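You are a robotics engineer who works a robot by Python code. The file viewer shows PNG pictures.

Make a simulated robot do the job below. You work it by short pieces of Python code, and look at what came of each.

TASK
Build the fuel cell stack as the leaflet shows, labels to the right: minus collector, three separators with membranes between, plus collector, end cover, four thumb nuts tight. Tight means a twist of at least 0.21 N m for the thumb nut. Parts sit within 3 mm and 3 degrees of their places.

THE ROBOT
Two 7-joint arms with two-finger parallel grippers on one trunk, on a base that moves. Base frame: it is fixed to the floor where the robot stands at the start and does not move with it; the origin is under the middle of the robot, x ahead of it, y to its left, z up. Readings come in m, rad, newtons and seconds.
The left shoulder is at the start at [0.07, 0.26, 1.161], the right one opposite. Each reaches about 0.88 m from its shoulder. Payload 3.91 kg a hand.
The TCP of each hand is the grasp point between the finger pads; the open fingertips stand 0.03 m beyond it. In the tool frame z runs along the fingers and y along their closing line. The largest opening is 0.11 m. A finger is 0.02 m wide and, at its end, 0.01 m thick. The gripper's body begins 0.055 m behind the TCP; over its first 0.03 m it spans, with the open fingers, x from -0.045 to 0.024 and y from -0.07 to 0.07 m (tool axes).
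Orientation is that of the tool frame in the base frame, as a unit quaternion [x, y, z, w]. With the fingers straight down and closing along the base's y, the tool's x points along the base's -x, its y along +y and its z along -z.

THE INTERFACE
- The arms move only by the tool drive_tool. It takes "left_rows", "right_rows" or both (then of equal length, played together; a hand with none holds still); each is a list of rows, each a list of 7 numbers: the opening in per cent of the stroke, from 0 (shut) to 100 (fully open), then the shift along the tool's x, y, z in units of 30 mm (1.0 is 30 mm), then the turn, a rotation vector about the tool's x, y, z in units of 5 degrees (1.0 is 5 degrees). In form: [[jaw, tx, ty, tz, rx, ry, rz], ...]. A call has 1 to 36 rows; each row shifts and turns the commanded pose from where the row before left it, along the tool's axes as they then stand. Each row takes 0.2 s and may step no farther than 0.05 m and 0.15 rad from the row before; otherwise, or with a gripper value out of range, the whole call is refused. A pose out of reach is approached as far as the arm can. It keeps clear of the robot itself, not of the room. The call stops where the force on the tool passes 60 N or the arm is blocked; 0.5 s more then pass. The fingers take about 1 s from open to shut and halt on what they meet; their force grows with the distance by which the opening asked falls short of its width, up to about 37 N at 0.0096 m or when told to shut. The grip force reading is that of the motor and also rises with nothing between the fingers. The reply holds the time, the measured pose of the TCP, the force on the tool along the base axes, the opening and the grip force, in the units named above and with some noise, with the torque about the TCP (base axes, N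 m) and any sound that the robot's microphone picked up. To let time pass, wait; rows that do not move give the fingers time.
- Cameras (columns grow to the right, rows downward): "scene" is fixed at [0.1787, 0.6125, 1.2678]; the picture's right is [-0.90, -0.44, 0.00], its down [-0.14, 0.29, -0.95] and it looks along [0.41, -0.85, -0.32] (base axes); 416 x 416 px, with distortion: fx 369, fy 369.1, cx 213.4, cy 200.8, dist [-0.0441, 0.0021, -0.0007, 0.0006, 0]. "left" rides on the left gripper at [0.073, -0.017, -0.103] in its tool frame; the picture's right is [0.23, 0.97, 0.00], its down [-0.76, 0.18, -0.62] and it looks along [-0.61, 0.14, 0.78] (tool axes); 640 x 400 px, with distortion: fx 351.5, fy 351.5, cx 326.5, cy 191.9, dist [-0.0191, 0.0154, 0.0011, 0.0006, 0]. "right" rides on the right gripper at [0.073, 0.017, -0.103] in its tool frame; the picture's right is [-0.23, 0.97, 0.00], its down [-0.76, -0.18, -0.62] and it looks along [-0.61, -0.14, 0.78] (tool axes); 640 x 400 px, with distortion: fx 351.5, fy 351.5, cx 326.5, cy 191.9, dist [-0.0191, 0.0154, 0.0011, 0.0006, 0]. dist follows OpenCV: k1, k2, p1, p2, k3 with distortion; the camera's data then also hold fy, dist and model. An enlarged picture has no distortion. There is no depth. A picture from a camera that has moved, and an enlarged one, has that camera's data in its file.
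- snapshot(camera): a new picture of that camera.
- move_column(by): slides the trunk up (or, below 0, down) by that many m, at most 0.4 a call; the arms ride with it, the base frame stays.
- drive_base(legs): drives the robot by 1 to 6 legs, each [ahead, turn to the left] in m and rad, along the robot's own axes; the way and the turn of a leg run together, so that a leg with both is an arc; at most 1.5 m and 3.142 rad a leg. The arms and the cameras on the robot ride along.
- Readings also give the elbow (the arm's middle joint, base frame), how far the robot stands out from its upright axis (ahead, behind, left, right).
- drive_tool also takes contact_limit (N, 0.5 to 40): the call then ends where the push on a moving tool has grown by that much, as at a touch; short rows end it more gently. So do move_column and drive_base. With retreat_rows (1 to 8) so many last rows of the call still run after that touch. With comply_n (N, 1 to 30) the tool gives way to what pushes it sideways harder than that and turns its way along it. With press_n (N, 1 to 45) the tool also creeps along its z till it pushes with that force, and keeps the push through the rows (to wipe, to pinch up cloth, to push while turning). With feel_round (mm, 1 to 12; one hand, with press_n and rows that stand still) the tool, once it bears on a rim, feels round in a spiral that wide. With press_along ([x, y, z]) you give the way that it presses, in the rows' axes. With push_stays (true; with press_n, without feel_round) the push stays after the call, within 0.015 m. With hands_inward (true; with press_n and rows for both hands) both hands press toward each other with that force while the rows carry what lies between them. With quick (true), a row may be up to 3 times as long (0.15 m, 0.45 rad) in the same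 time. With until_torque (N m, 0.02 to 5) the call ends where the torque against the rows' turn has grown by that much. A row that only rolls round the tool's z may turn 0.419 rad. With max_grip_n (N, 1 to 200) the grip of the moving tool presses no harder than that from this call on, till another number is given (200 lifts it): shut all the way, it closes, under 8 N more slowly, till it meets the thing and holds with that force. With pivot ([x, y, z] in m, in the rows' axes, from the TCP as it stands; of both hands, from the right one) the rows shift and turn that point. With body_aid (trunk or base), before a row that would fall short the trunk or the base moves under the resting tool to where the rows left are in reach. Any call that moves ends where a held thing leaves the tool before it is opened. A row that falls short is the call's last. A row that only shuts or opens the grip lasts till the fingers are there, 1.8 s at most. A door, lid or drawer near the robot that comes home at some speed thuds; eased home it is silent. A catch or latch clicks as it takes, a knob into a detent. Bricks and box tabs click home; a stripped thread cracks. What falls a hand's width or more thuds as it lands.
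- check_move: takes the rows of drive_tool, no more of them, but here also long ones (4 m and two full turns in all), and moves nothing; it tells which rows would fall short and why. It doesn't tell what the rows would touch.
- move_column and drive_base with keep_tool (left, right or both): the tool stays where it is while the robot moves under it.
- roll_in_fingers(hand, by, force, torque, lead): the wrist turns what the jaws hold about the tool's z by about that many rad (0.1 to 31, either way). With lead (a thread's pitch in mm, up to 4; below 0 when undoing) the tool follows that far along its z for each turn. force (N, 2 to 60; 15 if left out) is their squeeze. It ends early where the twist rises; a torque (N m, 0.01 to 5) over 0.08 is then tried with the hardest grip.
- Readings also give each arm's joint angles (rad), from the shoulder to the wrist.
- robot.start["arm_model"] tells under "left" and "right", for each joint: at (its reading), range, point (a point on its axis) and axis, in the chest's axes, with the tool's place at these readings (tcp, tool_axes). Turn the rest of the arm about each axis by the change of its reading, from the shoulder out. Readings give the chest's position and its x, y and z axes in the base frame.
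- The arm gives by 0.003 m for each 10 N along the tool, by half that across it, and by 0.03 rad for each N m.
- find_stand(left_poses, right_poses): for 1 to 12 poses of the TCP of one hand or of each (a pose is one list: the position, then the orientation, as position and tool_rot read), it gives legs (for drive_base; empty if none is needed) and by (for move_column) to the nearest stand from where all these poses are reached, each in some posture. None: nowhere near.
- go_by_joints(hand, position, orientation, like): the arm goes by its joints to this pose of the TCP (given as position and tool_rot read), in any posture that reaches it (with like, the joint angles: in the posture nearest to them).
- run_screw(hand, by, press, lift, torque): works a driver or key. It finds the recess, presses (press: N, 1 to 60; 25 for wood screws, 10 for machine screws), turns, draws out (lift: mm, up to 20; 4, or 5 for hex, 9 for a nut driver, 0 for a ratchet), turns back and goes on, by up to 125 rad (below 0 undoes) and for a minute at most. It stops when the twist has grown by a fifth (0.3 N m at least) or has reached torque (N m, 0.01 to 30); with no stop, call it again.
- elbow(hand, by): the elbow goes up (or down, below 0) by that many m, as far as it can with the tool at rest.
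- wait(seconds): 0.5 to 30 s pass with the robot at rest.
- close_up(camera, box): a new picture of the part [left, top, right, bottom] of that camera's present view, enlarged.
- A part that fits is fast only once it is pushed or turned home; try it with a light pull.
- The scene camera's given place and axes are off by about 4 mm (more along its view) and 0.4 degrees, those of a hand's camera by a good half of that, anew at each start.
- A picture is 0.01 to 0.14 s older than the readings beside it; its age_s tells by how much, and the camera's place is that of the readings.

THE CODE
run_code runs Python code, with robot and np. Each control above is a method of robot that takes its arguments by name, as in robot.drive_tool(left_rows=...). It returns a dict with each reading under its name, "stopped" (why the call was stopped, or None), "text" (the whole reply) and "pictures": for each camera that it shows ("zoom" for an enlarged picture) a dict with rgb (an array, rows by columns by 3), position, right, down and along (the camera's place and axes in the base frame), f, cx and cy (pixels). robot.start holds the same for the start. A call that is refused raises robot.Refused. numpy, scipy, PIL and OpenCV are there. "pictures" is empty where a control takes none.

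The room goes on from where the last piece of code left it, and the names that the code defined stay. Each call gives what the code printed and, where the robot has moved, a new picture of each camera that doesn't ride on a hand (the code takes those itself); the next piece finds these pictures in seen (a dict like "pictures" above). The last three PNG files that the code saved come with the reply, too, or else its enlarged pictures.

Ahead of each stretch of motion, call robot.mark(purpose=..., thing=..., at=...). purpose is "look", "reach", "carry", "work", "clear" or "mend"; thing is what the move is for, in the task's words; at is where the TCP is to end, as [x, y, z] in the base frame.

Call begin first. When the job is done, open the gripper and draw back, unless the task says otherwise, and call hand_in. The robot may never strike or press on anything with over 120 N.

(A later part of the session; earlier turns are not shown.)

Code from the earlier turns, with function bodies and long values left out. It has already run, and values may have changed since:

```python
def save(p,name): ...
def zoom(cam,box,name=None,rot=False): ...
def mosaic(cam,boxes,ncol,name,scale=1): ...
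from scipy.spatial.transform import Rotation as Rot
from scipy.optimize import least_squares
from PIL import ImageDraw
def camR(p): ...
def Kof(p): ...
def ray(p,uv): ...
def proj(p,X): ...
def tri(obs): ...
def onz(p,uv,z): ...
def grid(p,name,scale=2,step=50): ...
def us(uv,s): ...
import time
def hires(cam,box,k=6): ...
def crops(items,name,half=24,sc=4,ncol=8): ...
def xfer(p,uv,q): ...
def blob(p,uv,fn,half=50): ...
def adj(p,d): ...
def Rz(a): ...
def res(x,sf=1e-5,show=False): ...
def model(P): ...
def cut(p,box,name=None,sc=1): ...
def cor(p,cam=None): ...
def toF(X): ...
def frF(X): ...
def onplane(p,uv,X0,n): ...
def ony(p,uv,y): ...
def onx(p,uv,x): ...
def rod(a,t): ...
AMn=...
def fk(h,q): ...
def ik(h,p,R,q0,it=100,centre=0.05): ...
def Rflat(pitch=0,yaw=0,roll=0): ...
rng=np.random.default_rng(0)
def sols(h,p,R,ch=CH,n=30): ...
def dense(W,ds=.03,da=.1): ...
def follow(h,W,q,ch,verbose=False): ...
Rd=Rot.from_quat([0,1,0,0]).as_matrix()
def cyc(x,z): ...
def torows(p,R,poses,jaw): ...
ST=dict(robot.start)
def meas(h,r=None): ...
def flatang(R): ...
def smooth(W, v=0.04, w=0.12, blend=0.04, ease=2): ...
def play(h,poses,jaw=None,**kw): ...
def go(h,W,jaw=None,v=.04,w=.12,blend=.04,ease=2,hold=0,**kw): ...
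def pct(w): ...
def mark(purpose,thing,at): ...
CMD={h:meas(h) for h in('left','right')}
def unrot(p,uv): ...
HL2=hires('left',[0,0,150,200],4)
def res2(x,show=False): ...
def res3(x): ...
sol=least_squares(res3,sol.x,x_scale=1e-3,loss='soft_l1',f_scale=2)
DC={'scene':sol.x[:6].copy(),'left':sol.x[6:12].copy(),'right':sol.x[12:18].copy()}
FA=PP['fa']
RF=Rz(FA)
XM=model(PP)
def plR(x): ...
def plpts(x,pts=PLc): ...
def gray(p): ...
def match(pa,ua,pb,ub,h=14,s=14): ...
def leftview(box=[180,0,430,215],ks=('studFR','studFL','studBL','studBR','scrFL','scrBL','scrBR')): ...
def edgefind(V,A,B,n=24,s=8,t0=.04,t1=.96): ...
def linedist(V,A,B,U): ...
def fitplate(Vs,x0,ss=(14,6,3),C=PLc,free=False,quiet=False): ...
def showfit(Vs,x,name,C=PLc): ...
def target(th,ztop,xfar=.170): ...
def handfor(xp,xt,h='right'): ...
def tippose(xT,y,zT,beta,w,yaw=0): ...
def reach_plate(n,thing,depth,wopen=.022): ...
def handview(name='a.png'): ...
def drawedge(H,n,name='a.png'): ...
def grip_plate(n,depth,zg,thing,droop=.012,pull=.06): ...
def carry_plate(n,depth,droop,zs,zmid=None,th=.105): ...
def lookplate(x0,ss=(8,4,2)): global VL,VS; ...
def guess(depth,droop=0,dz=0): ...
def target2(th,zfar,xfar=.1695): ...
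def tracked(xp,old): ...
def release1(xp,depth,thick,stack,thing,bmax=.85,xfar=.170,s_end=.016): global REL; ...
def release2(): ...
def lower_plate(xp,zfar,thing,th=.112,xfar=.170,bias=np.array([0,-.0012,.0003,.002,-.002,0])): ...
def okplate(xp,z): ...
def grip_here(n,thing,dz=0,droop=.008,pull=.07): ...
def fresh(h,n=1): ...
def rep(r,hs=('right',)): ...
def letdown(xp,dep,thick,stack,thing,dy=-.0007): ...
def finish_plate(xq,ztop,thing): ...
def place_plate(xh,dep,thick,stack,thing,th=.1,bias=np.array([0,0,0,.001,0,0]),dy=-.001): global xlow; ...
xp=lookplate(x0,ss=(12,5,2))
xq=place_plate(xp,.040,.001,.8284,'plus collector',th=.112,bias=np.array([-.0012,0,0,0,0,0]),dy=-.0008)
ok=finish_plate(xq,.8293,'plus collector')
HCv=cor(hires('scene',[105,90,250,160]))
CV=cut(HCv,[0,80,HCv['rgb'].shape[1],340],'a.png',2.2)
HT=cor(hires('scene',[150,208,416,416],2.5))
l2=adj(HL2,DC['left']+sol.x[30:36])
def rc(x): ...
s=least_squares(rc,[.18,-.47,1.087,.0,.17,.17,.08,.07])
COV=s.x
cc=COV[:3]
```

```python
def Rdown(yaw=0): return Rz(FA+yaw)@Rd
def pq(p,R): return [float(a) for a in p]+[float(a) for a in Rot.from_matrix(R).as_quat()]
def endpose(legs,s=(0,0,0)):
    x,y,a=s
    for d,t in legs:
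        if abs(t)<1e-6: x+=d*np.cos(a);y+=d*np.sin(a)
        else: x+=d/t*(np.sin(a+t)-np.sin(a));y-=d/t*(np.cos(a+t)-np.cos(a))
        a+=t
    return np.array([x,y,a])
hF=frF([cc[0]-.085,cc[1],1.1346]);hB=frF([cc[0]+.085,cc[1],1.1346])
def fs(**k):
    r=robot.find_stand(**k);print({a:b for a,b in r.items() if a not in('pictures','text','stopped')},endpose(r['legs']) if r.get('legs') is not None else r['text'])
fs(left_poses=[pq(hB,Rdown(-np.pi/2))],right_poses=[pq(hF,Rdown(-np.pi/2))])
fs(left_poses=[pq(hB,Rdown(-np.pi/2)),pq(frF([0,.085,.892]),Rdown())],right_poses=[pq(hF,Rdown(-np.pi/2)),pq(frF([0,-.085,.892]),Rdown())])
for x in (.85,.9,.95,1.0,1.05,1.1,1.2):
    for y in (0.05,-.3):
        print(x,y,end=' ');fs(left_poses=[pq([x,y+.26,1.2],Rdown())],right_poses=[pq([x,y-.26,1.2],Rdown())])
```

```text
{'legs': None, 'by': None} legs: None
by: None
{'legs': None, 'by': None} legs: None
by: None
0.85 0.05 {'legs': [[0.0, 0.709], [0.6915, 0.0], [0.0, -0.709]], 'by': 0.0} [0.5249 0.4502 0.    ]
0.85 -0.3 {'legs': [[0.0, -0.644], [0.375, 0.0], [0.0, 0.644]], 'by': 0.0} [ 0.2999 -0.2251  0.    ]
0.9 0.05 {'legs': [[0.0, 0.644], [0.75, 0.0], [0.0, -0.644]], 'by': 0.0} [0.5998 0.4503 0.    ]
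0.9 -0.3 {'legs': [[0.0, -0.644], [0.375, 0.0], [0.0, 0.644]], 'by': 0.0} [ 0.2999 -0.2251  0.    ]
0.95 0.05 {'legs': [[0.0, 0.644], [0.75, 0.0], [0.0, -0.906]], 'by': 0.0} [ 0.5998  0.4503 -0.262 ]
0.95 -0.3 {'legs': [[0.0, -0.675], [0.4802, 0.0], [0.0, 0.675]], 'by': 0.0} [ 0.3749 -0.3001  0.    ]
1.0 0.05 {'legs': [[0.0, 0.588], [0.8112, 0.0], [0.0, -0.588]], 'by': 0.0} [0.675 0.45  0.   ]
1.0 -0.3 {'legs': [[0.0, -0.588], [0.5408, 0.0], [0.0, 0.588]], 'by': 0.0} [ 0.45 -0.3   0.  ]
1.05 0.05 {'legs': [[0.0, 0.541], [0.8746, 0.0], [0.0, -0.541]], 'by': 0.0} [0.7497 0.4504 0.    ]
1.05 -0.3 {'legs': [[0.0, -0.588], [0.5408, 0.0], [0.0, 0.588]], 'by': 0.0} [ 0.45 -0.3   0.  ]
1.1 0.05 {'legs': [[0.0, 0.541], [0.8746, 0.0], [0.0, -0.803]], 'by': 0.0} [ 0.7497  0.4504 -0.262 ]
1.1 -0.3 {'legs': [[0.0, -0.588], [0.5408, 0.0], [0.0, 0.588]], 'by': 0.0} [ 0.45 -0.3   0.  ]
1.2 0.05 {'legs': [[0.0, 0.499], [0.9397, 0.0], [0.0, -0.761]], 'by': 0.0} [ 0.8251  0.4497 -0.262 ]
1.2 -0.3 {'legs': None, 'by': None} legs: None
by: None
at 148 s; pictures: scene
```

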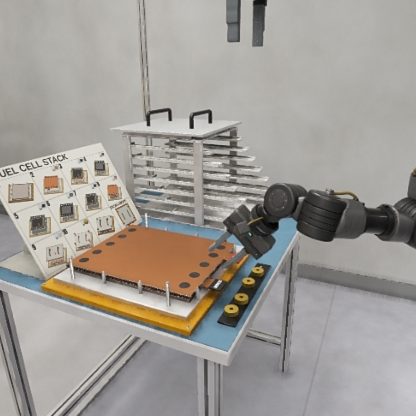

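```python
def bfk(h,Q):
    m=AMn[h];N=len(Q);R=np.tile(np.eye(3),(N,1,1));t=np.zeros((N,3));Ps=[];As=[]
    for i in range(7):
        Ps.append(R@m['P'][i]+t);As.append(R@m['A'][i]);a=m['A'][i];K=np.array([[0,-a[2],a[1]],[a[2],0,-a[0]],[-a[1],a[0],0]]);d=Q[:,i]-m['at'][i]
        Ri=np.eye(3)+np.sin(d)[:,None,None]*K+(1-np.cos(d))[:,None,None]*(K@K);t=t+np.einsum('nij,nj->ni',R,m['P'][i]-Ri@m['P'][i]);R=R@Ri
    return R@m['tcp']+t,R@m['T'],np.stack(Ps,1),np.stack(As,1)
def bik(h,p,R,Q,it=30,centre=.15):
    lo,hi=AMn[h]['rng'].T;mid=(lo+hi)/2;hw=(hi-lo)/2;Q=Q.copy()
    for k in range(it+1):
        t,Rq,Ps,As=bfk(h,Q);e=np.c_[p-t,.3*Rot.from_matrix(R@Rq.transpose(0,2,1)).as_rotvec()]
        if k==it:break
        J=np.concatenate([np.cross(As,t[:,None]-Ps),.3*As],2).transpose(0,2,1)
        g=-((Q-mid)/hw)**5*(centre if k<it-4 else 0)
        dq=g+np.einsum('nij,ni->nj',J,np.linalg.solve(J@J.transpose(0,2,1)+1e-4*np.eye(6),(e-np.einsum('nij,nj->ni',J,g))[...,None])[...,0])
        Q=np.clip(Q+dq*np.minimum(1,.4/np.maximum(np.abs(dq).max(1,keepdims=True),1e-9)),lo,hi)
    return Q,np.linalg.norm(e,axis=1),Ps,(hw-np.abs(Q-mid)).min(1)
def gripR(al,ga,flip): return Rot.from_rotvec([al,0,0]).as_matrix()@Rot.from_rotvec([0,-ga,0]).as_matrix()@Rz(np.pi*flip)@Rd
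# cover frame: origin top centre, axes as in the final place
CPATH=[(frF([cc[0],cc[1],cc[2]]),-np.pi/2),(frF([cc[0],cc[1],cc[2]+.07]),-np.pi/2),(frF([.11,-.33,1.13]),-1.15),(frF([.05,-.2,1.13]),-.72),(frF([.01,-.07,1.13]),-.3),(frF([0,0,1.03]),0),(frF([0,0,.94]),0),(frF([0,0,.847]),0)]
def evalarm(h,stand,cands,psi2=None,nseed=3):
    bx,by,psi,cz=stand;N=len(cands)*nseed;G=np.repeat(np.array([gripR(*c) for c in cands]),nseed,0);lo,hi=AMn[h]['rng'].T
    Q=rng.uniform(lo*.7+hi*.3,lo*.3+hi*.7,(N,7));Q[:,6]=rng.uniform(-2.5,2.5,N);mg=np.full(N,9.);Qs=[];PP_=[]
    for k,(c,yaw) in enumerate(CPATH):
        ps=psi if psi2 is None else psi+(psi2-psi)*np.clip((yaw+np.pi/2)/1.27,0,1)
        Rc=Rz(FA+yaw);B=Rz(ps);p=B.T@(c+Rc@[0,.085*(1 if h=='left' else -1),.055]-[bx,by,cz])
        Q,e,Ps,m=bik(h,p,B.T@Rc@G,Q,50 if k==0 else 14);mg=np.minimum(mg,np.where(e<.002,m,-e));Qs.append(Q);PP_.append(Ps@B.T+[bx,by,cz])
    return mg,np.stack(Qs,1),np.stack(PP_,1),np.repeat(np.arange(len(cands)),nseed)
cands=[(a,g,f) for a in np.arange(-.75,.76,.25) for g in np.arange(-.25,.76,.25) for f in(0,1)]
t=time.time()
for stand,psi2 in [((.22,-.28,-.3,1.34),None),((.22,-.28,-.6,1.34),None),((.22,-.28,-.9,1.34),None),((.24,-.35,-.3,1.34),None),((.24,-.35,-.6,1.34),None),((.24,-.35,0,1.34),None),((.22,-.28,-.9,1.34),0),((.24,-.33,-.94,1.34),0)]:
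    print(stand,psi2)
    for h in('left','right'):
        mg,Qs,Pp,ci=evalarm(h,stand,cands,psi2);tilt=np.array([np.hypot(*cands[i][:2]) for i in ci]);sc=np.minimum(mg,.45)-.3*tilt-9*(mg<0);seen_=[]
        for i in np.argsort(-sc)[:12]:
            if ci[i] not in seen_ and len(seen_)<2: seen_.append(ci[i]);print('  ',h,np.round(cands[ci[i]],2),mg[i].round(2),Qs[i,0].round(1),Qs[i,-1].round(1),'elb',Pp[i,-1,3].round(2))
print(time.time()-t)
```

```text
(0.22, -0.28, -0.3, 1.34) None
   left [0. 0. 0.] -0.21 [ 1.8 -0.3 -2.6  0.5  0.   1.3  2.3] [ 1.3  1.1 -1.9  2.  -1.1 -0.4  2.8] elb [0.64 0.2  1.27]
   left [0.  0.5 1. ] -0.07 [ 1.7 -0.2 -2.6  0.5 -0.   1.  -1. ] [ 1.   1.2 -1.8  2.2 -0.6 -1.1 -0.6] elb [0.59 0.24 1.25]
   right [0.75 0.25 1.  ] 0.24 [ 1.9  0.2 -2.   1.8 -1.2 -0.6  1.4] [ 1.  -0.2 -1.7  1.2 -0.5 -0.2 -0.7] elb [ 0.54 -0.55  1.15]
   right [0.75 0.   1.  ] 0.13 [ 1.7  0.4 -1.7  1.8 -1.  -0.6  1. ] [ 1.1 -0.3 -1.8  1.  -0.7  0.2 -0.7] elb [ 0.55 -0.52  1.18]
(0.22, -0.28, -0.6, 1.34) None
   left [0.25 0.   1.  ] -0.06 [ 1.8 -0.2  2.5  0.4  0.9  1.  -0. ] [ 1.3 -0.   2.1  2.2  1.  -0.5  0.2] elb [ 0.74 -0.29  1.23]
   left [0.25 0.   0.  ] -0.09 [ 1.8 -0.2  2.6  0.6  0.7  0.9  3. ] [ 1.4  0.1  2.3  2.2  0.8 -0.5  3. ] elb [ 0.76 -0.27  1.26]
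   right [0.5  0.25 1.  ] -0.16 [ 1.8 -0.3 -1.8  1.1 -1.2 -0.2  0.8] [ 1.  -0.4 -1.7  0.8 -0.9 -0.3 -1. ] elb [ 0.46 -0.55  1.15]
   right [0.75 0.25 1.  ] -0.1 [ 1.6 -0.1 -1.6  1.4 -1.2 -0.7  0.8] [ 1.  -0.4 -1.7  0.8 -0.7 -0.  -1. ] elb [ 0.46 -0.54  1.14]
(0.22, -0.28, -0.9, 1.34) None
   left [ 0.25 -0.25  1.  ] 0.04 [ 1.8 -0.1  2.   0.9  1.1  0.7  0.1] [ 1.3  0.5  2.3  2.1  0.9 -0.2  0. ] elb [ 0.82 -0.27  1.23]
   left [0. 0. 1.] -0.13 [-1.1  2.6  0.5  1.  -0.9  0.8 -1.5] [ 0.9  1.8 -2.2  2.2 -0.3 -0.4 -0.7] elb [0.71 0.11 1.38]
   right [0.   0.25 1.  ] -0.4 [ 1.2 -0.4 -0.4  0.5 -0.2 -1.9 -1.4] [ 0.3 -0.4 -1.4  0.9 -0.2 -1.5 -2.4] elb [ 0.26 -0.47  1.02]
   right [0.5  0.25 1.  ] -0.31 [ 1.3 -0.4 -0.7  0.7 -1.2 -1.3 -0.3] [ 0.8 -0.4 -1.6  0.9 -1.  -0.4 -1.2] elb [ 0.35 -0.58  1.11]
(0.24, -0.35, -0.3, 1.34) None
   left [0.25 0.25 1.  ] -0.02 [ 1.8 -0.2 -2.3  0.5 -0.9  0.6 -1.8] [ 1.3  1.1 -2.1  2.2 -1.2 -0.8 -0.2] elb [0.65 0.14 1.27]
   left [0.25 0.25 0.  ] -0.06 [ 1.8 -0.2 -2.2  0.5 -1.   0.6  1.3] [ 1.3  1.1 -2.   2.2 -1.2 -0.8  2.9] elb [0.65 0.14 1.27]
   right [0.75 0.25 1.  ] 0.08 [ 1.9 -0.  -2.   1.8 -1.2 -0.5  1.6] [ 1.  -0.3 -1.7  1.1 -0.5 -0.3 -0.7] elb [ 0.55 -0.56  1.14]
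   right [0.75 0.5  1.  ] 0.05 [ 2.  -0.3 -2.2  1.7 -1.4 -0.3  1.8] [ 0.9 -0.3 -1.8  1.3 -0.3 -0.6 -0.8] elb [ 0.53 -0.57  1.11]
(0.24, -0.35, -0.6, 1.34) None
   left [-0.5  0.5  0. ] 0.03 [ 1.7  0.3 -2.3  0.6 -0.7  1.3  1.5] [ 1.9  2.5 -2.5  2.  -0.5 -0.1  1.7] elb [0.36 0.18 1.22]
   left [-0.5  0.5  1. ] 0.02 [ 1.7  0.3 -2.3  0.6 -0.7  1.3 -1.6] [ 1.9  2.5 -2.5  2.  -0.5 -0.1 -1.5] elb [0.36 0.18 1.22]
   right [0. 0. 0.] -0.39 [ 1.  -0.4 -0.4  1.   0.2 -2.   1.5] [ 0.4 -0.4 -1.1  0.8  0.  -1.7  0.6] elb [ 0.36 -0.54  1.03]
   right [0.5  0.25 1.  ] -0.24 [ 1.8 -0.4 -1.8  1.2 -1.2 -0.2  1. ] [ 0.8 -0.4 -1.6  0.8 -0.9 -0.5 -1. ] elb [ 0.46 -0.6   1.12]
(0.24, -0.35, 0, 1.34) None
   left [0.   0.25 0.  ] -0.13 [ 1.8 -0.3 -2.6  0.4  0.   1.1  2.1] [ 1.2  1.  -1.8  2.  -1.  -0.6  2.5] elb [0.54 0.2  1.25]
   left [0. 0. 1.] -0.21 [ 1.7 -0.4 -2.6  0.  -0.   1.5 -1. ] [ 1.4  0.8 -1.9  1.8 -1.1 -0.2 -0.6] elb [0.58 0.17 1.28]
   right [0.5 0.  1. ] 0.23 [ 1.9  0.5 -2.   2.1 -1.2 -0.3  1.5] [ 1.2 -0.2 -1.8  1.2 -0.8 -0.1 -0.3] elb [ 0.65 -0.52  1.2 ]
   right [ 0.75 -0.25  1.  ] 0.21 [ 1.6  0.8 -1.6  2.2 -1.1 -0.6  1.1] [ 1.1 -0.1 -1.7  1.  -0.7  0.3 -0.6] elb [ 0.65 -0.53  1.18]
(0.22, -0.28, -0.9, 1.34) 0
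   left [0.   0.25 1.  ] 0.18 [ 1.8  0.7 -2.   1.  -1.2  0.4 -1.8] [ 1.3  0.7 -1.9  1.9 -1.1 -0.6 -0.4] elb [0.58 0.21 1.26]
   left [0.25 0.25 1.  ] 0.17 [ 1.8  0.7 -1.9  1.3 -1.2 -0.  -1.7] [ 1.5  0.5 -2.1  1.9 -1.2 -0.6 -0.1] elb [0.63 0.13 1.28]
   right [ 0.75 -0.25  1.  ] 0.06 [ 1.5 -0.3 -1.5  0.9 -0.8 -0.   0.2] [ 1.1  0.  -1.7  1.1 -0.8  0.3 -0.6] elb [ 0.63 -0.52  1.18]
   right [0.75 0.   1.  ] 0.0 [ 1.4 -0.4 -1.3  1.  -1.  -0.5  0.1] [ 1.1  0.1 -1.6  1.4 -0.7 -0.1 -0.6] elb [ 0.62 -0.56  1.15]
(0.24, -0.33, -0.94, 1.34) 0
   left [0. 0. 0.] 0.04 [ 2.   0.7 -2.2  1.2 -1.4  0.4  1.4] [ 1.3  0.8 -1.9  1.8 -1.1 -0.3  2.6] elb [0.58 0.18 1.27]
   left [-0.25  0.25  1.  ] 0.14 [ 1.9  0.8 -2.1  1.1 -1.2  0.6 -1.8] [ 1.1  1.1 -1.7  2.  -0.8 -0.4 -0.8] elb [0.5  0.24 1.25]
   right [ 0.75 -0.25  1.  ] 0.01 [ 1.5 -0.4 -1.4  1.  -0.9 -0.2  0.2] [ 1.1 -0.1 -1.7  1.1 -0.8  0.3 -0.6] elb [ 0.65 -0.53  1.18]
   right [ 0.75 -0.25  0.  ] -0.0 [ 1.7 -0.4 -1.9  1.1 -0.5  0.1 -2.5] [ 1.4 -0.2 -2.6  1.2  0.2  0.4 -3. ] elb [ 0.67 -0.49  1.27]
3.956099271774292
at 148 s; pictures: none, as the robot has not moved
```

```python
cands=[(a,g,f) for a in np.arange(-.6,1.21,.2) for g in np.arange(-.6,.61,.2) for f in(0,1)]
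def best(h,stand,psi2,cands=cands,nseed=3,k=1):
    mg,Qs,Pp,ci=evalarm(h,stand,cands,psi2,nseed);tilt=np.array([np.hypot(*cands[i][:2]) for i in ci]);sc=np.minimum(mg,.4)-.12*tilt;out=[];seen_=[]
    for i in np.argsort(-sc):
        if ci[i] not in seen_: seen_.append(ci[i]);out.append((sc[i],mg[i],np.round(cands[ci[i]],2),Qs[i],Pp[i]))
        if len(out)==k:break
    return out
t=time.time();RES=[]
for b in ((.24,-.24),(.24,-.36)):
  for cz in (1.34,1.42):
    for psi,psi2 in ((-.15,None),(-.35,None),(-.35,.3),(-.55,.3),(-.75,.3)):
        a=best('left',b+(psi,cz),psi2)[0];c_=best('right',b+(psi,cz),psi2)[0];RES.append((b,cz,psi,psi2,a,c_))
        print(b,cz,psi,psi2,'L',a[1].round(2),a[2],'R',c_[1].round(2),c_[2])
print(time.time()-t)
```

```text
(0.24, -0.24) 1.34 -0.15 None L -0.06 [0.4 0.6 1. ] R 0.32 [ 0.6 -0.2  1. ]
(0.24, -0.24) 1.34 -0.35 None L -0.05 [0.6 0.4 1. ] R 0.28 [0.8 0.2 1. ]
(0.24, -0.24) 1.34 -0.35 0.3 L 0.17 [0.2 0.6 1. ] R 0.39 [ 0.2 -0.6  1. ]
(0.24, -0.24) 1.34 -0.55 0.3 L 0.28 [0.  0.6 1. ] R 0.39 [ 0.2 -0.6  1. ]
(0.24, -0.24) 1.34 -0.75 0.3 L 0.31 [-0.6  0.6  0. ] R 0.38 [ 0.8 -0.6  1. ]
(0.24, -0.24) 1.42 -0.15 None L -0.08 [0.2 0.6 1. ] R 0.28 [0.6 0.  1. ]
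(0.24, -0.24) 1.42 -0.35 None L -0.03 [0.6 0.4 1. ] R 0.19 [0.6 0.2 1. ]
(0.24, -0.24) 1.42 -0.35 0.3 L 0.08 [0.4 0.6 1. ] R 0.39 [ 0.2 -0.4  1. ]
(0.24, -0.24) 1.42 -0.55 0.3 L 0.29 [0.  0.6 1. ] R 0.39 [ 0.4 -0.4  1. ]
(0.24, -0.24) 1.42 -0.75 0.3 L 0.38 [-0.2  0.4  1. ] R 0.4 [ 0.8 -0.6  1. ]
(0.24, -0.36) 1.34 -0.15 None L 0.03 [0.6 0.2 1. ] R 0.22 [1. 0. 1.]
(0.24, -0.36) 1.34 -0.35 None L -0.03 [0.2 0.2 0. ] R 0.12 [1.2 0.4 1. ]
(0.24, -0.36) 1.34 -0.35 0.3 L 0.33 [-0.2  0.6  0. ] R 0.42 [ 0.4 -0.4  1. ]
(0.24, -0.36) 1.34 -0.55 0.3 L 0.41 [-0.4  0.6  0. ] R 0.44 [ 0.6 -0.4  1. ]
(0.24, -0.36) 1.34 -0.75 0.3 L 0.45 [-0.6  0.6  1. ] R 0.36 [ 1.  -0.6  1. ]
(0.24, -0.36) 1.42 -0.15 None L 0.04 [0.6 0.2 1. ] R 0.12 [0.6 0.4 1. ]
(0.24, -0.36) 1.42 -0.35 None L 0.0 [0.2 0.2 1. ] R 0.04 [1.  0.6 1. ]
(0.24, -0.36) 1.42 -0.35 0.3 L 0.37 [0.  0.6 1. ] R 0.41 [ 0.6 -0.4  1. ]
(0.24, -0.36) 1.42 -0.55 0.3 L 0.52 [-0.4  0.6  1. ] R 0.38 [ 0.6 -0.2  1. ]
(0.24, -0.36) 1.42 -0.75 0.3 L 0.41 [-0.2  0.6  1. ] R 0.38 [ 1.2 -0.4  1. ]
16.771653413772583
at 148 s; pictures: none, as the robot has not moved
```

```python
def make_path(b,psi,psi2):
    c0=frF([cc[0],cc[1],cc[2]]);c1=c0+[0,0,.06];B=np.array([b[0],b[1],0]);c2=B+Rz(psi2-psi)@(c1-B);y2=-np.pi/2+psi2-psi;c4=frF([0,0,.96])
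    return [(c0,-np.pi/2,psi),(c1,-np.pi/2,psi)]+[(c2+(c4-c2)*np.array([s,s,s*s]),y2*(1-s),psi2) for s in(0,.25,.5,.75,1)]+[(frF([0,0,.9]),0,psi2),(frF([0,0,.847]),0,psi2)]
def evalarm(h,stand,cands,psi2=None,nseed=3):
    bx,by,psi,cz=stand;N=len(cands)*nseed;G=np.repeat(np.array([gripR(*c) for c in cands]),nseed,0);lo,hi=AMn[h]['rng'].T
    Q=rng.uniform(lo*.7+hi*.3,lo*.3+hi*.7,(N,7));Q[::nseed]=[1.7,.3,-1.9,1.2,-1,.2,0];Q[:,6]=rng.uniform(-2.5,2.5,N);mg=np.full(N,9.);Qs=[];PP_=[]
    for k,(c,yaw,ps) in enumerate(make_path((bx,by),psi,psi2)):
        Rc=Rz(FA+yaw);B=Rz(ps);p=B.T@(c+Rc@[0,.085*(1 if h=='left' else -1),.055]-[bx,by,cz])
        Q,e,Ps,m=bik(h,p,B.T@Rc@G,Q,50 if k==0 else 14);mg=np.minimum(mg,np.where(e<.002,m,-e));Qs.append(Q);PP_.append(Ps@B.T+[bx,by,cz])
    return mg,np.stack(Qs,1),np.stack(PP_,1),np.repeat(np.arange(len(cands)),nseed)
def vert(h,p,b,ps,cz,n=24):
    lo,hi=AMn[h]['rng'].T;Q=rng.uniform(lo*.85+hi*.15,lo*.15+hi*.85,(n*4,7));R=np.array([Rz(a)@Rd for a in np.repeat(np.arange(4)*np.pi/2,n)])
    Q,e,Ps,m=bik(h,Rz(ps).T@(p-[b[0],b[1],cz]),R,Q,60);m=np.where(e<.002,m,-e);i=m.argmax();return m[i],Q[i]
NP=[XM[k]+[0,0,.025] for k in('studFL','studBL','studFR','studBR','nut1','nut4')]
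b=(.235,-.34)
for cz in (1.34,1.41):
    for psi,psi2 in ((-.45,.1),(-.45,.3),(-.45,.5),(-.6,.1),(-.6,.3),(-.6,.5)):
        a=best('left',b+(psi,cz),psi2)[0];c_=best('right',b+(psi,cz),psi2)[0];print(cz,psi,psi2,'L',a[1].round(2),a[2],'R',c_[1].round(2),c_[2])
for ps in (0,.15,.3):
    for cz in(1.2,1.34,1.41):
        print(ps,cz,[[round(vert(h,p,b,ps,cz)[0],2) for p in NP] for h in('left','right')])
```

```text
1.34 -0.45 0.1 L 0.3 [0.  0.4 1. ] R 0.4 [ 0.6 -0.2  1. ]
1.34 -0.45 0.3 L 0.4 [-0.2  0.6  0. ] R 0.39 [ 0.4 -0.2  1. ]
1.34 -0.45 0.5 L 0.45 [0.  0.6 1. ] R 0.42 [ 0.2 -0.4  1. ]
1.34 -0.6 0.1 L 0.32 [-0.2  0.4  1. ] R 0.44 [ 0.8 -0.2  1. ]
1.34 -0.6 0.3 L 0.4 [0.  0.6 1. ] R 0.42 [ 0.6 -0.4  1. ]
1.34 -0.6 0.5 L 0.45 [0.  0.6 1. ] R 0.42 [ 0.6 -0.4  1. ]
1.41 -0.45 0.1 L 0.42 [-0.2  0.6  0. ] R 0.41 [ 0.8 -0.2  1. ]
1.41 -0.45 0.3 L 0.51 [0.  0.6 1. ] R 0.39 [ 0.4 -0.2  1. ]
1.41 -0.45 0.5 L 0.38 [0.  0.4 1. ] R 0.42 [ 0.2 -0.4  1. ]
1.41 -0.6 0.1 L 0.42 [-0.2  0.6  1. ] R 0.41 [ 0.8 -0.2  1. ]
1.41 -0.6 0.3 L 0.51 [0.  0.6 1. ] R 0.42 [ 0.6 -0.4  1. ]
1.41 -0.6 0.5 L 0.38 [0.  0.4 1. ] R 0.41 [ 0.6 -0.4  1. ]
0 1.2 [[np.float64(0.11), np.float64(0.31), np.float64(0.17), np.float64(0.3), np.float64(-0.07), np.float64(-0.07)], [np.float64(-0.41), np.float64(-0.35), np.float64(0.07), np.float64(-0.05), np.float64(-0.28), np.float64(-0.06)]]
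0 1.34 [[np.float64(0.35), np.float64(0.4), np.float64(0.27), np.float64(0.35), np.float64(0.28), np.float64(0.25)], [np.float64(-0.39), np.float64(-0.38), np.float64(0.09), np.float64(-0.06), np.float64(-0.24), np.float64(0.1)]]
0 1.41 [[np.float64(0.52), np.float64(0.52), np.float64(0.28), np.float64(0.37), np.float64(0.53), np.float64(0.47)], [np.float64(-0.36), np.float64(-0.34), np.float64(0.2), np.float64(-0.06), np.float64(-0.23), np.float64(0.1)]]
0.15 1.2 [[np.float64(0.18), np.float64(0.31), np.float64(0.31), np.float64(0.26), np.float64(-0.04), np.float64(-0.03)], [np.float64(-0.31), np.float64(-0.29), np.float64(0.19), np.float64(0.18), np.float64(-0.23), np.float64(-0.08)]]
0.15 1.34 [[np.float64(0.32), np.float64(0.44), np.float64(0.28), np.float64(0.2), np.float64(0.34), np.float64(0.22)], [np.float64(-0.32), np.float64(-0.27), np.float64(0.21), np.float64(0.14), np.float64(-0.24), np.float64(0.17)]]
0.15 1.41 [[np.float64(0.46), np.float64(0.58), np.float64(0.27), np.float64(0.17), np.float64(0.58), np.float64(0.43)], [np.float64(-0.3), np.float64(-0.34), np.float64(0.24), np.float64(0.09), np.float64(-0.19), np.float64(0.17)]]
0.3 1.2 [[np.float64(0.26), np.float64(0.33), np.float64(0.28), np.float64(-0.01), np.float64(0.01), np.float64(0.04)], [np.float64(-0.21), np.float64(-0.2), np.float64(0.31), np.float64(0.3), np.float64(-0.17), np.float64(-0.03)]]
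0.3 1.34 [[np.float64(0.32), np.float64(0.46), np.float64(0.27), np.float64(0.0), np.float64(0.33), np.float64(0.25)], [np.float64(-0.26), np.float64(-0.23), np.float64(0.27), np.float64(0.36), np.float64(-0.17), np.float64(0.2)]]
0.3 1.41 [[np.float64(0.42), np.float64(0.15), np.float64(0.25), np.float64(-0.03), np.float64(0.51), np.float64(0.4)], [np.float64(-0.26), np.float64(-0.23), np.float64(0.26), np.float64(0.32), np.float64(-0.17), np.float64(0.24)]]
at 148 s; pictures: none, as the robot has not moved
```

```python
BS=(.235,-.34);PSI,PSI2,CZ=-.48,.25,1.39
GC={'left':(0,.5,1),'right':(.5,-.2,1)};SOL={}
for h in GC:
    o=best(h,BS+(PSI,CZ),PSI2,[GC[h]],30)[0];SOL[h]=o;print(h,o[1]);print(o[3].round(2));print(o[4][[0,2,-1]][:,3:6].round(2).reshape(3,9))
def gpose(h,c,yaw,back=0):
    Rc=Rz(FA+yaw);R=Rc@gripR(*GC[h]);return c+Rc@[0,.085*(1 if h=='left' else -1),.045]-R[:,2]*(.010+back),R
PRE={}
for h in GC:
    p,R=gpose(h,frF(cc),-np.pi/2,.085);B=Rz(PSI);PRE[h]=(B.T@(p-[BS[0],BS[1],0]),B.T@R)
    q,e,Ps,m=ik(h,PRE[h][0]-[0,0,CZ],PRE[h][1],SOL[h][3][0],100,.15);SOL[h+'pre']=q;print(h,PRE[h][0],q,e,m)
pl=fresh('left');dz=CZ-ST['chest position'][2];print(dz)
poses=smooth([pl,(PRE['left'][0]-[0,0,dz],PRE['left'][1])]);print(len(poses),robot.check_move(left_rows=torows(*pl,poses,50))['text'])
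qa=np.array(ST['right_joint angles']);qb=SOL['rightpre']
for s_ in np.linspace(0,1,7):
    t_,R_,Ps,_=fk('right',qa+(qb-qa)*s_);print((t_+[0,0,CZ]).round(3),R_[:,2].round(2),(Ps[3]+[0,0,CZ]).round(2))
```

```text
left 0.41355391191496116
[[ 1.65  0.27 -1.89  0.82 -0.91  0.45 -1.89]
 [ 1.74  0.27 -1.88  0.83 -0.99  0.5  -1.88]
 [ 1.74  0.27 -1.88  0.83 -0.99  0.5  -1.88]
 [ 1.7   0.5  -1.69  1.31 -1.04  0.12 -1.55]
 [ 1.63  0.63 -1.66  1.65 -1.05 -0.14 -1.21]
 [ 1.51  0.69 -1.69  1.88 -1.05 -0.42 -0.91]
 [ 1.32  0.69 -1.73  1.99 -1.04 -0.73 -0.66]
 [ 1.14  0.7  -1.67  1.87 -0.87 -0.79 -0.9 ]
 [ 0.98  0.68 -1.62  1.74 -0.68 -0.8  -1.14]]
[[ 0.78 -0.25  1.41  0.93 -0.43  1.38  0.96 -0.45  1.31]
 [ 0.58  0.09  1.44  0.81  0.06  1.44  0.85  0.06  1.37]
 [ 0.44  0.2   1.21  0.59  0.05  1.13  0.6  -0.    1.07]]
right 0.4212910291471048
[[ 1.61  0.07 -1.69  1.45 -0.98 -0.19  0.78]
 [ 1.72  0.07 -1.65  1.47 -1.04 -0.1   0.84]
 [ 1.73  0.07 -1.67  1.47 -1.03 -0.09  0.85]
 [ 1.71  0.14 -1.67  1.59 -0.98 -0.04  0.69]
 [ 1.63  0.19 -1.68  1.65 -0.93 -0.02  0.48]
 [ 1.51  0.21 -1.71  1.63 -0.89  0.    0.21]
 [ 1.35  0.18 -1.75  1.52 -0.86  0.03 -0.12]
 [ 1.22  0.16 -1.73  1.38 -0.84 -0.   -0.27]
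 [ 1.11  0.12 -1.71  1.22 -0.82 -0.01 -0.41]]
[[ 0.52 -0.77  1.4   0.68 -0.61  1.38  0.71 -0.59  1.31]
 [ 0.73 -0.48  1.45  0.74 -0.24  1.44  0.75 -0.21  1.37]
 [ 0.7  -0.51  1.22  0.75 -0.29  1.13  0.73 -0.26  1.07]]
left [0.7192 0.1993 1.218 ] [ 1.7782  0.4125 -1.8419  1.0176 -1.0179  0.449  -1.8637] 2.28240280086385e-05 0.44817624992813054
right [0.5643 0.0374 1.2163] [ 1.7909  0.1853 -1.7015  1.6974 -1.0151 -0.1062  0.9649] 1.0474832413588145e-10 0.4509798103262479
0.04830000000000001
20 every row is in reach
[ 0.493 -0.088  0.929] [ 0.69  0.03 -0.73] [ 0.11 -0.21  1.02]
[0.587 0.016 1.085] [ 0.9   0.28 -0.34] [ 0.21 -0.22  1.04]
[0.588 0.124 1.212] [ 0.8   0.59 -0.04] [ 0.3  -0.24  1.09]
[0.539 0.2   1.264] [0.52 0.85 0.  ] [ 0.38 -0.25  1.17]
[0.503 0.215 1.247] [ 0.28  0.93 -0.24] [ 0.43 -0.27  1.26]
[0.516 0.158 1.211] [ 0.21  0.77 -0.6 ] [ 0.45 -0.28  1.36]
[0.564 0.037 1.216] [ 0.31  0.4  -0.86] [ 0.44 -0.3   1.47]
at 148 s; pictures: scene
```

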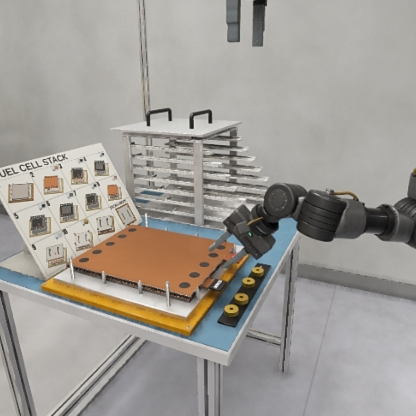

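```python
def bodyseq(h):
    out=[PRE[h]]
    for c,yaw,ps in make_path(BS,PSI,PSI2):
        p,R=gpose(h,c,yaw);B=Rz(ps);out.append((B.T@(p-[BS[0],BS[1],0]),B.T@R))
    return [(p-[0,0,dz],R) for p,R in out]
def line(a,b,n,ease=2):
    sp=np.minimum(1,np.minimum(np.arange(1,n+1),np.arange(n,0,-1))/(ease+1));s=np.cumsum(sp)/sp.sum();rv=Rot.from_matrix(a[1].T@b[1]).as_rotvec()
    return [(a[0]+(b[0]-a[0])*u,a[1]@Rot.from_rotvec(rv*u).as_matrix()) for u in s]
pr=fresh('right');print(Rot.from_matrix(PRE['right'][1]@pr[1].T).as_rotvec())
Ls=line(pl,bodyseq('left')[0],24)+bodyseq('left')[1:];Rs=line(pr,bodyseq('right')[0],24)+bodyseq('right')[1:]
print(robot.check_move(left_rows=torows(*pl,Ls,50),right_rows=torows(*pr,Rs,50))['text'])
q=np.array(ST['right_joint angles'])
for p,R in Rs[1::2]:
    q,e,Ps,m=ik('right',p-ST['chest position'],R,q,8,.03);print(q.round(2),round(e,3),(Ps[3]+ST['chest position']).round(2))
```

```text
[ 1.5141  0.7203 -2.2164]
right hand would fall short: row 12, 13, 14, 15, 16, 17, 18, 19, 20, 21, 22, 23, 24, 25, 26, 27, 28, 29, 30, 31, 32, 33 (row 12: joint 6, 7 at its end (1 is at the shoulder); short by 0.004 m and 0.035 rad; another posture of the arm reaches the last pose; with body_aid the robot looks for a place from which the rows are in reach)
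[ 0.06 -0.14 -0.66  1.8   1.1  -1.03  1.12] 0.0 [ 0.12 -0.19  0.97]
[ 0.16 -0.27 -0.63  1.77  1.44 -1.06  0.98] 0.0 [ 0.15 -0.14  0.99]
[ 0.22 -0.4  -0.38  1.77  1.47 -0.95  0.79] 0.08 [ 0.17 -0.1   1.01]
[ 0.39 -0.4  -0.12  1.82  1.47 -0.75  0.51] 0.271 [ 0.23 -0.11  1.03]
[ 0.65 -0.4   0.09  1.98  1.47 -0.36  0.3 ] 0.487 [ 0.31 -0.11  1.08]
[ 0.83 -0.4   0.07  2.16  1.47  0.18  0.39] 0.648 [ 0.35 -0.11  1.13]
[ 0.88 -0.4  -0.07  2.16  1.47  0.55  0.82] 0.735 [ 0.36 -0.11  1.14]
[ 0.88 -0.4  -0.14  2.08  1.47  0.6   1.23] 0.762 [ 0.36 -0.11  1.14]
[ 0.97 -0.4  -0.1   2.03  1.47  0.56  1.44] 0.777 [ 0.37 -0.11  1.17]
[ 1.16 -0.4   0.02  2.05  1.47  0.68  1.65] 0.829 [ 0.4  -0.11  1.23]
[ 1.32 -0.4   0.1   2.19  1.47  0.9   2.02] 0.899 [ 0.42 -0.12  1.28]
[ 1.23 -0.4  -0.1   2.33  1.47  1.06  2.47] 0.972 [ 0.41 -0.11  1.26]
[ 0.57 -0.4  -0.69  2.1   1.47  0.64  2.9 ] 0.803 [ 0.27 -0.09  1.07]
[ 0.83 -0.4  -0.14  1.94  1.47 -0.45  1.32] 0.669 [ 0.35 -0.11  1.13]
[ 1.39 -0.4   0.4   1.97  1.47  0.7   0.96] 0.858 [ 0.42 -0.12  1.31]
[ 1.19 -0.4   0.6   2.51  1.47  0.81  1.18] 0.913 [ 0.41 -0.13  1.23]
at 148 s; pictures: scene
```

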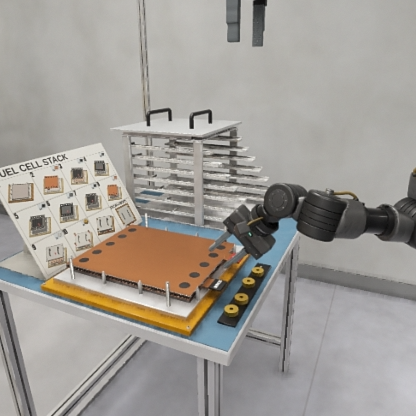

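```python
TRV={'left':(np.array([.66,.24,1.25]),PRE['left'][1]),'right':(np.array([.53,-.05,1.235]),PRE['right'][1])}
qb,e,Ps,m=ik('right',TRV['right'][0]-[0,0,CZ],TRV['right'][1],SOL['rightpre'],100,.15);print(qb,e,m)
for s_ in np.linspace(0,1,7):
    t_,R_,Ps,_=fk('right',qa+(qb-qa)*s_);print((t_+[0,0,CZ]).round(3),R_[:,2].round(2))
mark('reach','end cover',gpose('left',frF(cc),-np.pi/2)[0])
CMD['left']=pl
r=rep(robot.move_column(by=float(dz)),('left','right'));CMD={h:meas(h) for h in('left','right')}
poses=smooth([CMD['left'],TRV['left']],v=.045,w=.14)
r=play('left',poses,np.linspace(100,pct(.05),len(poses)))
mark('reach','end cover',gpose('right',frF(cc),-np.pi/2)[0])
CMD['right']=TRV['right']
r=rep(robot.go_by_joints(hand='right',position=pq(*TRV['right'])[:3],orientation=pq(*TRV['right'])[3:],like=[float(a) for a in qb]),('left','right'))
print(ST['stands out'],ST['right_elbow'],ST['left_elbow'])
save(robot.snapshot(camera='right')['pictures']['right'],'a.png');save(robot.snapshot(camera='left')['pictures']['left'],'b.png')
```

```text
[ 1.8572  0.426  -1.7066  1.984  -1.0265 -0.0982  1.0165] 1.0530110770625713e-05 0.4395768153398374
[ 0.493 -0.088  0.929] [ 0.69  0.03 -0.73]
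[0.59  0.001 1.101] [ 0.91  0.28 -0.31]
[0.584 0.095 1.236] [0.8  0.6  0.02]
[0.528 0.157 1.288] [0.5  0.86 0.05]
[0.489 0.157 1.268] [ 0.26  0.94 -0.22]
[0.496 0.083 1.232] [ 0.21  0.77 -0.6 ]
[ 0.53  -0.05   1.235] [ 0.31  0.4  -0.86]
t 149.6 stopped: None {}
left F [-0.2394  0.0172  1.3905] rd [ 0.0009  0.0007 -0.0002] err [ 0.0011 -0.0005  0.0467] [ 0.001  0.    -0.002] f [0.4, 1.1, -0.6] m [-0.02, -0.04, -0.02] w 0.1099 0.0 q [2.477, -0.225, -1.993, 1.415, -1.038, 0.965, -2.997]
right F [-0.1975  0.0032  0.9273] rd [-0.0018  0.0003  0.    ] err [ 0.0003 -0.0008  0.0498] [ 0.     0.006 -0.001] f [0.0, -0.9, -0.3] m [-0.02, -0.03, 0.01] w 0.0398 0.0 q [0.033, -0.073, -0.667, 1.803, 0.941, -1.007, 1.18]
t 153.7 stopped: None {"left joints allow a turn about the tool's z of": [1.571, -4.887]}
left F [-0.0184  0.3275  1.2503] rd [-0.0004  0.001   0.0024] err [0.0008 0.0014 0.0003] [ 0.002 -0.003  0.002] f [-0.2, -0.7, -0.5] m [0.03, 0.01, 0.02] w 0.0498 0.1 q [1.916, 0.632, -1.902, 1.395, -0.983, 0.41, -1.716]
t 157.7 stopped: None {}
left F [-0.0192  0.3278  1.2526] rd [ 0.0002 -0.0012 -0.001 ] err [0.0001 0.0018 0.0026] [ 0.004 -0.002 -0.001] f [0.3, -0.3, -0.6] m [-0.01, -0.02, 0.03] w 0.0498 0.1 q [1.911, 0.632, -1.894, 1.393, -0.99, 0.407, -1.721]
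right F [-0.1587  0.0405  1.2347] rd [-0.0003 -0.0001  0.0008] err [ 0.0009 -0.0004 -0.0003] [-0.002 -0.002 -0.001] f [0.1, 0.7, 1.0] m [0.01, -0.03, 0.0] w 0.0398 0.1 q [1.852, 0.426, -1.695, 1.984, -1.04, -0.103, 1.018]
[0.706, 0.284, 0.539, 0.452] [0.4162, -0.3858, 1.4858] [0.3791, 0.4594, 1.4906]
at 158 s; pictures: scene, a.png, b.png
```

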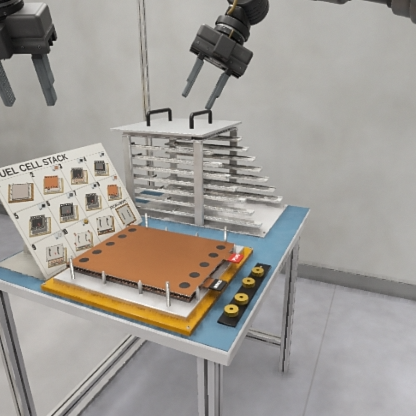

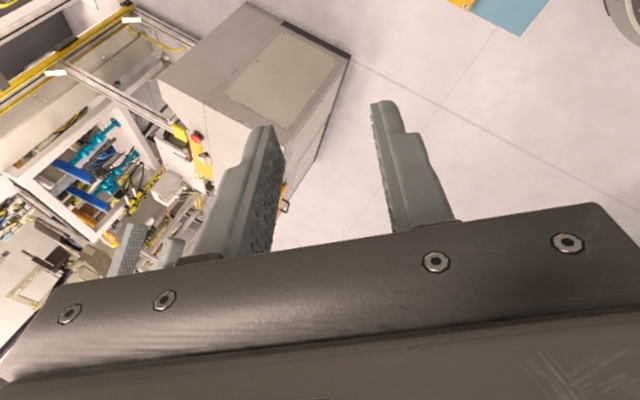

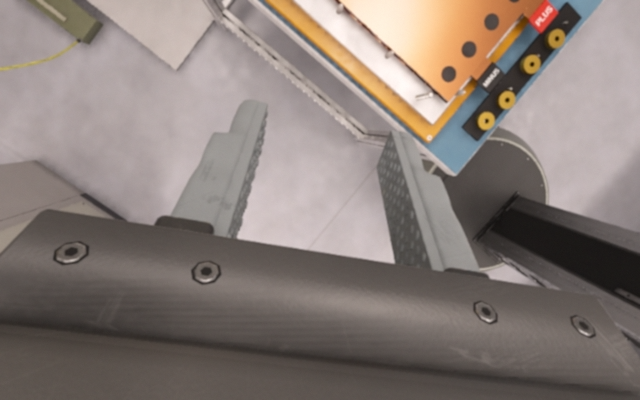

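```python
s0=ST['robot x, y, heading'];s0=(s0[0],s0[1],0.0)
mk=lambda x:[[.04,x[0]],[x[1],0.],[.09,PSI-x[0]]]
s=least_squares(lambda x:endpose(mk(x),s0)[:2]-BS,[-1,.3]);legs=[[float(a) for a in l] for l in mk(s.x)];print(legs,endpose(legs,s0))
mark('reach','end cover',gpose('right',frF(cc),-np.pi/2)[0])
r=rep(robot.drive_base(legs=legs),('left','right'));CMD={h:meas(h) for h in('left','right')}
print(ST['robot x, y, heading'],ST['chest position'],ST['chest axes'])
PRs=cor(robot.snapshot(camera='right')['pictures']['right'],'right');PLs=cor(robot.snapshot(camera='left')['pictures']['left'],'left')
save(PRs,'a.png');save(PLs,'b.png');print(robot.snapshot(camera='scene')['pictures']['scene']['position'])
for h in GC: print(h,toF(gpose(h,frF(cc),-np.pi/2,.07)[0]),Rot.from_matrix(gpose(h,frF(cc),-np.pi/2)[1]@meas(h)[1].T).as_rotvec())
```

```text
[[0.04, -1.0754101490562888], [0.2919654673872597, 0.0], [0.09, 0.5954101490562889]] [ 0.235 -0.34  -0.48 ]
t 164.7 stopped: None {}
left F [ 0.2364 -0.3431  1.2512] rd [-0.0009 -0.0003  0.001 ] err [ 0.2794 -0.6597  0.0012] [ 0.001 -0.002 -0.468] f [1.1, -0.4, -0.2] m [0.01, -0.01, -0.02] w 0.0498 0.0 q [1.911, 0.632, -1.892, 1.391, -0.991, 0.41, -1.721]
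right F [-0.0185 -0.5359  1.2348] rd [-0.0003  0.0004 -0.0003] err [ 0.1615 -0.5714 -0.0002] [-0.002 -0.    -0.468] f [0.0, 0.2, 0.0] m [0.05, 0.0, 0.0] w 0.0398 0.0 q [1.866, 0.422, -1.714, 1.986, -1.023, -0.098, 1.023]
[0.2409, -0.3362, -0.464] [0.2409, -0.3373, 1.3899] [[0.8922, -0.4516, -0.0004], [0.4516, 0.8922, -0.0009], [0.0007, 0.0006, 1.0]]
[0.1787 0.6125 1.2678]
left [ 0.2593 -0.4268  1.2048] [-0.0003  0.0021 -0.0115]
right [ 0.0517 -0.4811  1.2034] [ 0.0018 -0.0001 -0.012 ]
at 165 s; pictures: scene, a.png, b.png
```

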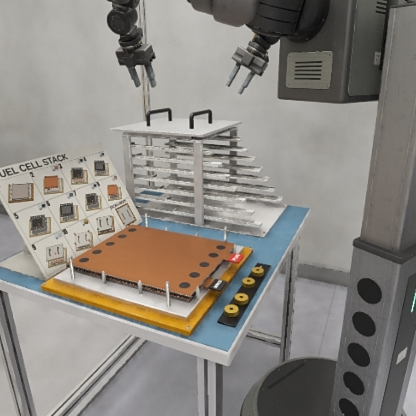

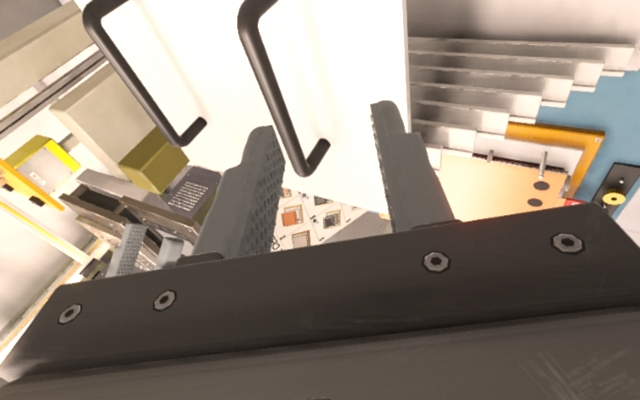

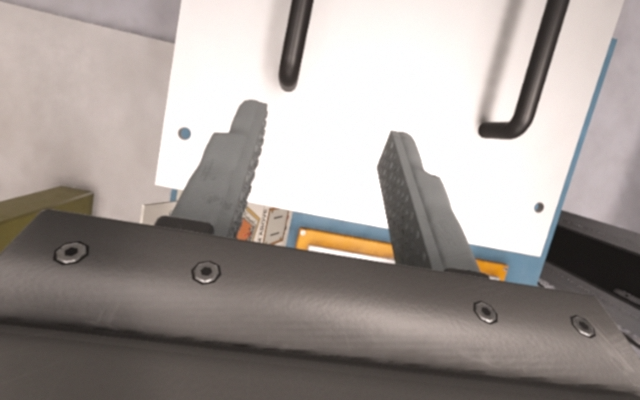

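```python
HLc=cor(hires('left',[130,0,620,290],3));save(HLc,'a.png')
def covpts(x,pts): return plpts(x,pts)
HOLES=np.array([[-.13,.156,0],[-.13,-.156,0],[.13,-.156,0],[.13,.156,0]]);CVc=np.array([[-.175,.1725,0],[-.175,-.1725,0],[.175,-.1725,0],[.175,.1725,0]])
xc=np.r_[cc,-np.pi/2+COV[3],0,0]
for Hh in covpts(xc,HOLES)[:2]:
    u=proj(HLc,Hh)[0];im=HLc['rgb'][int(u[1])-50:int(u[1])+50,int(u[0])-35:int(u[0])+35].astype(float);ys,xs=np.nonzero(im[...,0]<205);v=np.array([xs.mean()+int(u[0])-35,ys.mean()+int(u[1])-50]);print(u,v,toF(Hh),toF(onz(HLc,v,cc[2])))
for u in [(156,186),(541,256)]: print(toF(onz(PLs,u,cc[2])))
print([toF(a) for a in covpts(xc,CVc)])
HRc=cor(hires('right',[70,0,640,260],2));im=grid(HRc,'b.png',1.4);d=ImageDraw.Draw(im)
for X_ in list(covpts(xc,[[a,b,z] for a in(-.075,.075) for b in(-.085,.085) for z in (0,.045)]))+list(covpts(xc,HOLES))+[XM[k] for k in('studFR','scrFR','nut4','pinR1','peg')]:
    u=(proj(HRc,X_)[0]+.5)*1.4;d.ellipse([u[0]-2,u[1]-2,u[0]+2,u[1]+2],fill=(255,0,0))
im.save('b.png')
```

```text
[169.6047 406.5946] [169.9132 404.4082] [ 0.3301 -0.335   1.0896] [ 0.3301 -0.3356  1.0896]
[1238.2849  625.5921] [1237.7975  627.0969] [ 0.0181 -0.3354  1.0896] [ 0.0181 -0.3349  1.0896]
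[ 0.3455 -0.2902  1.0896]
[ 0.0009 -0.2909  1.0896]
[array([ 0.3466, -0.29  ,  1.0896]), array([ 0.0016, -0.2904,  1.0896]), array([ 0.002 , -0.6404,  1.0896]), array([ 0.347 , -0.64  ,  1.0896])]
at 165 s; pictures: a.png, b.png
```

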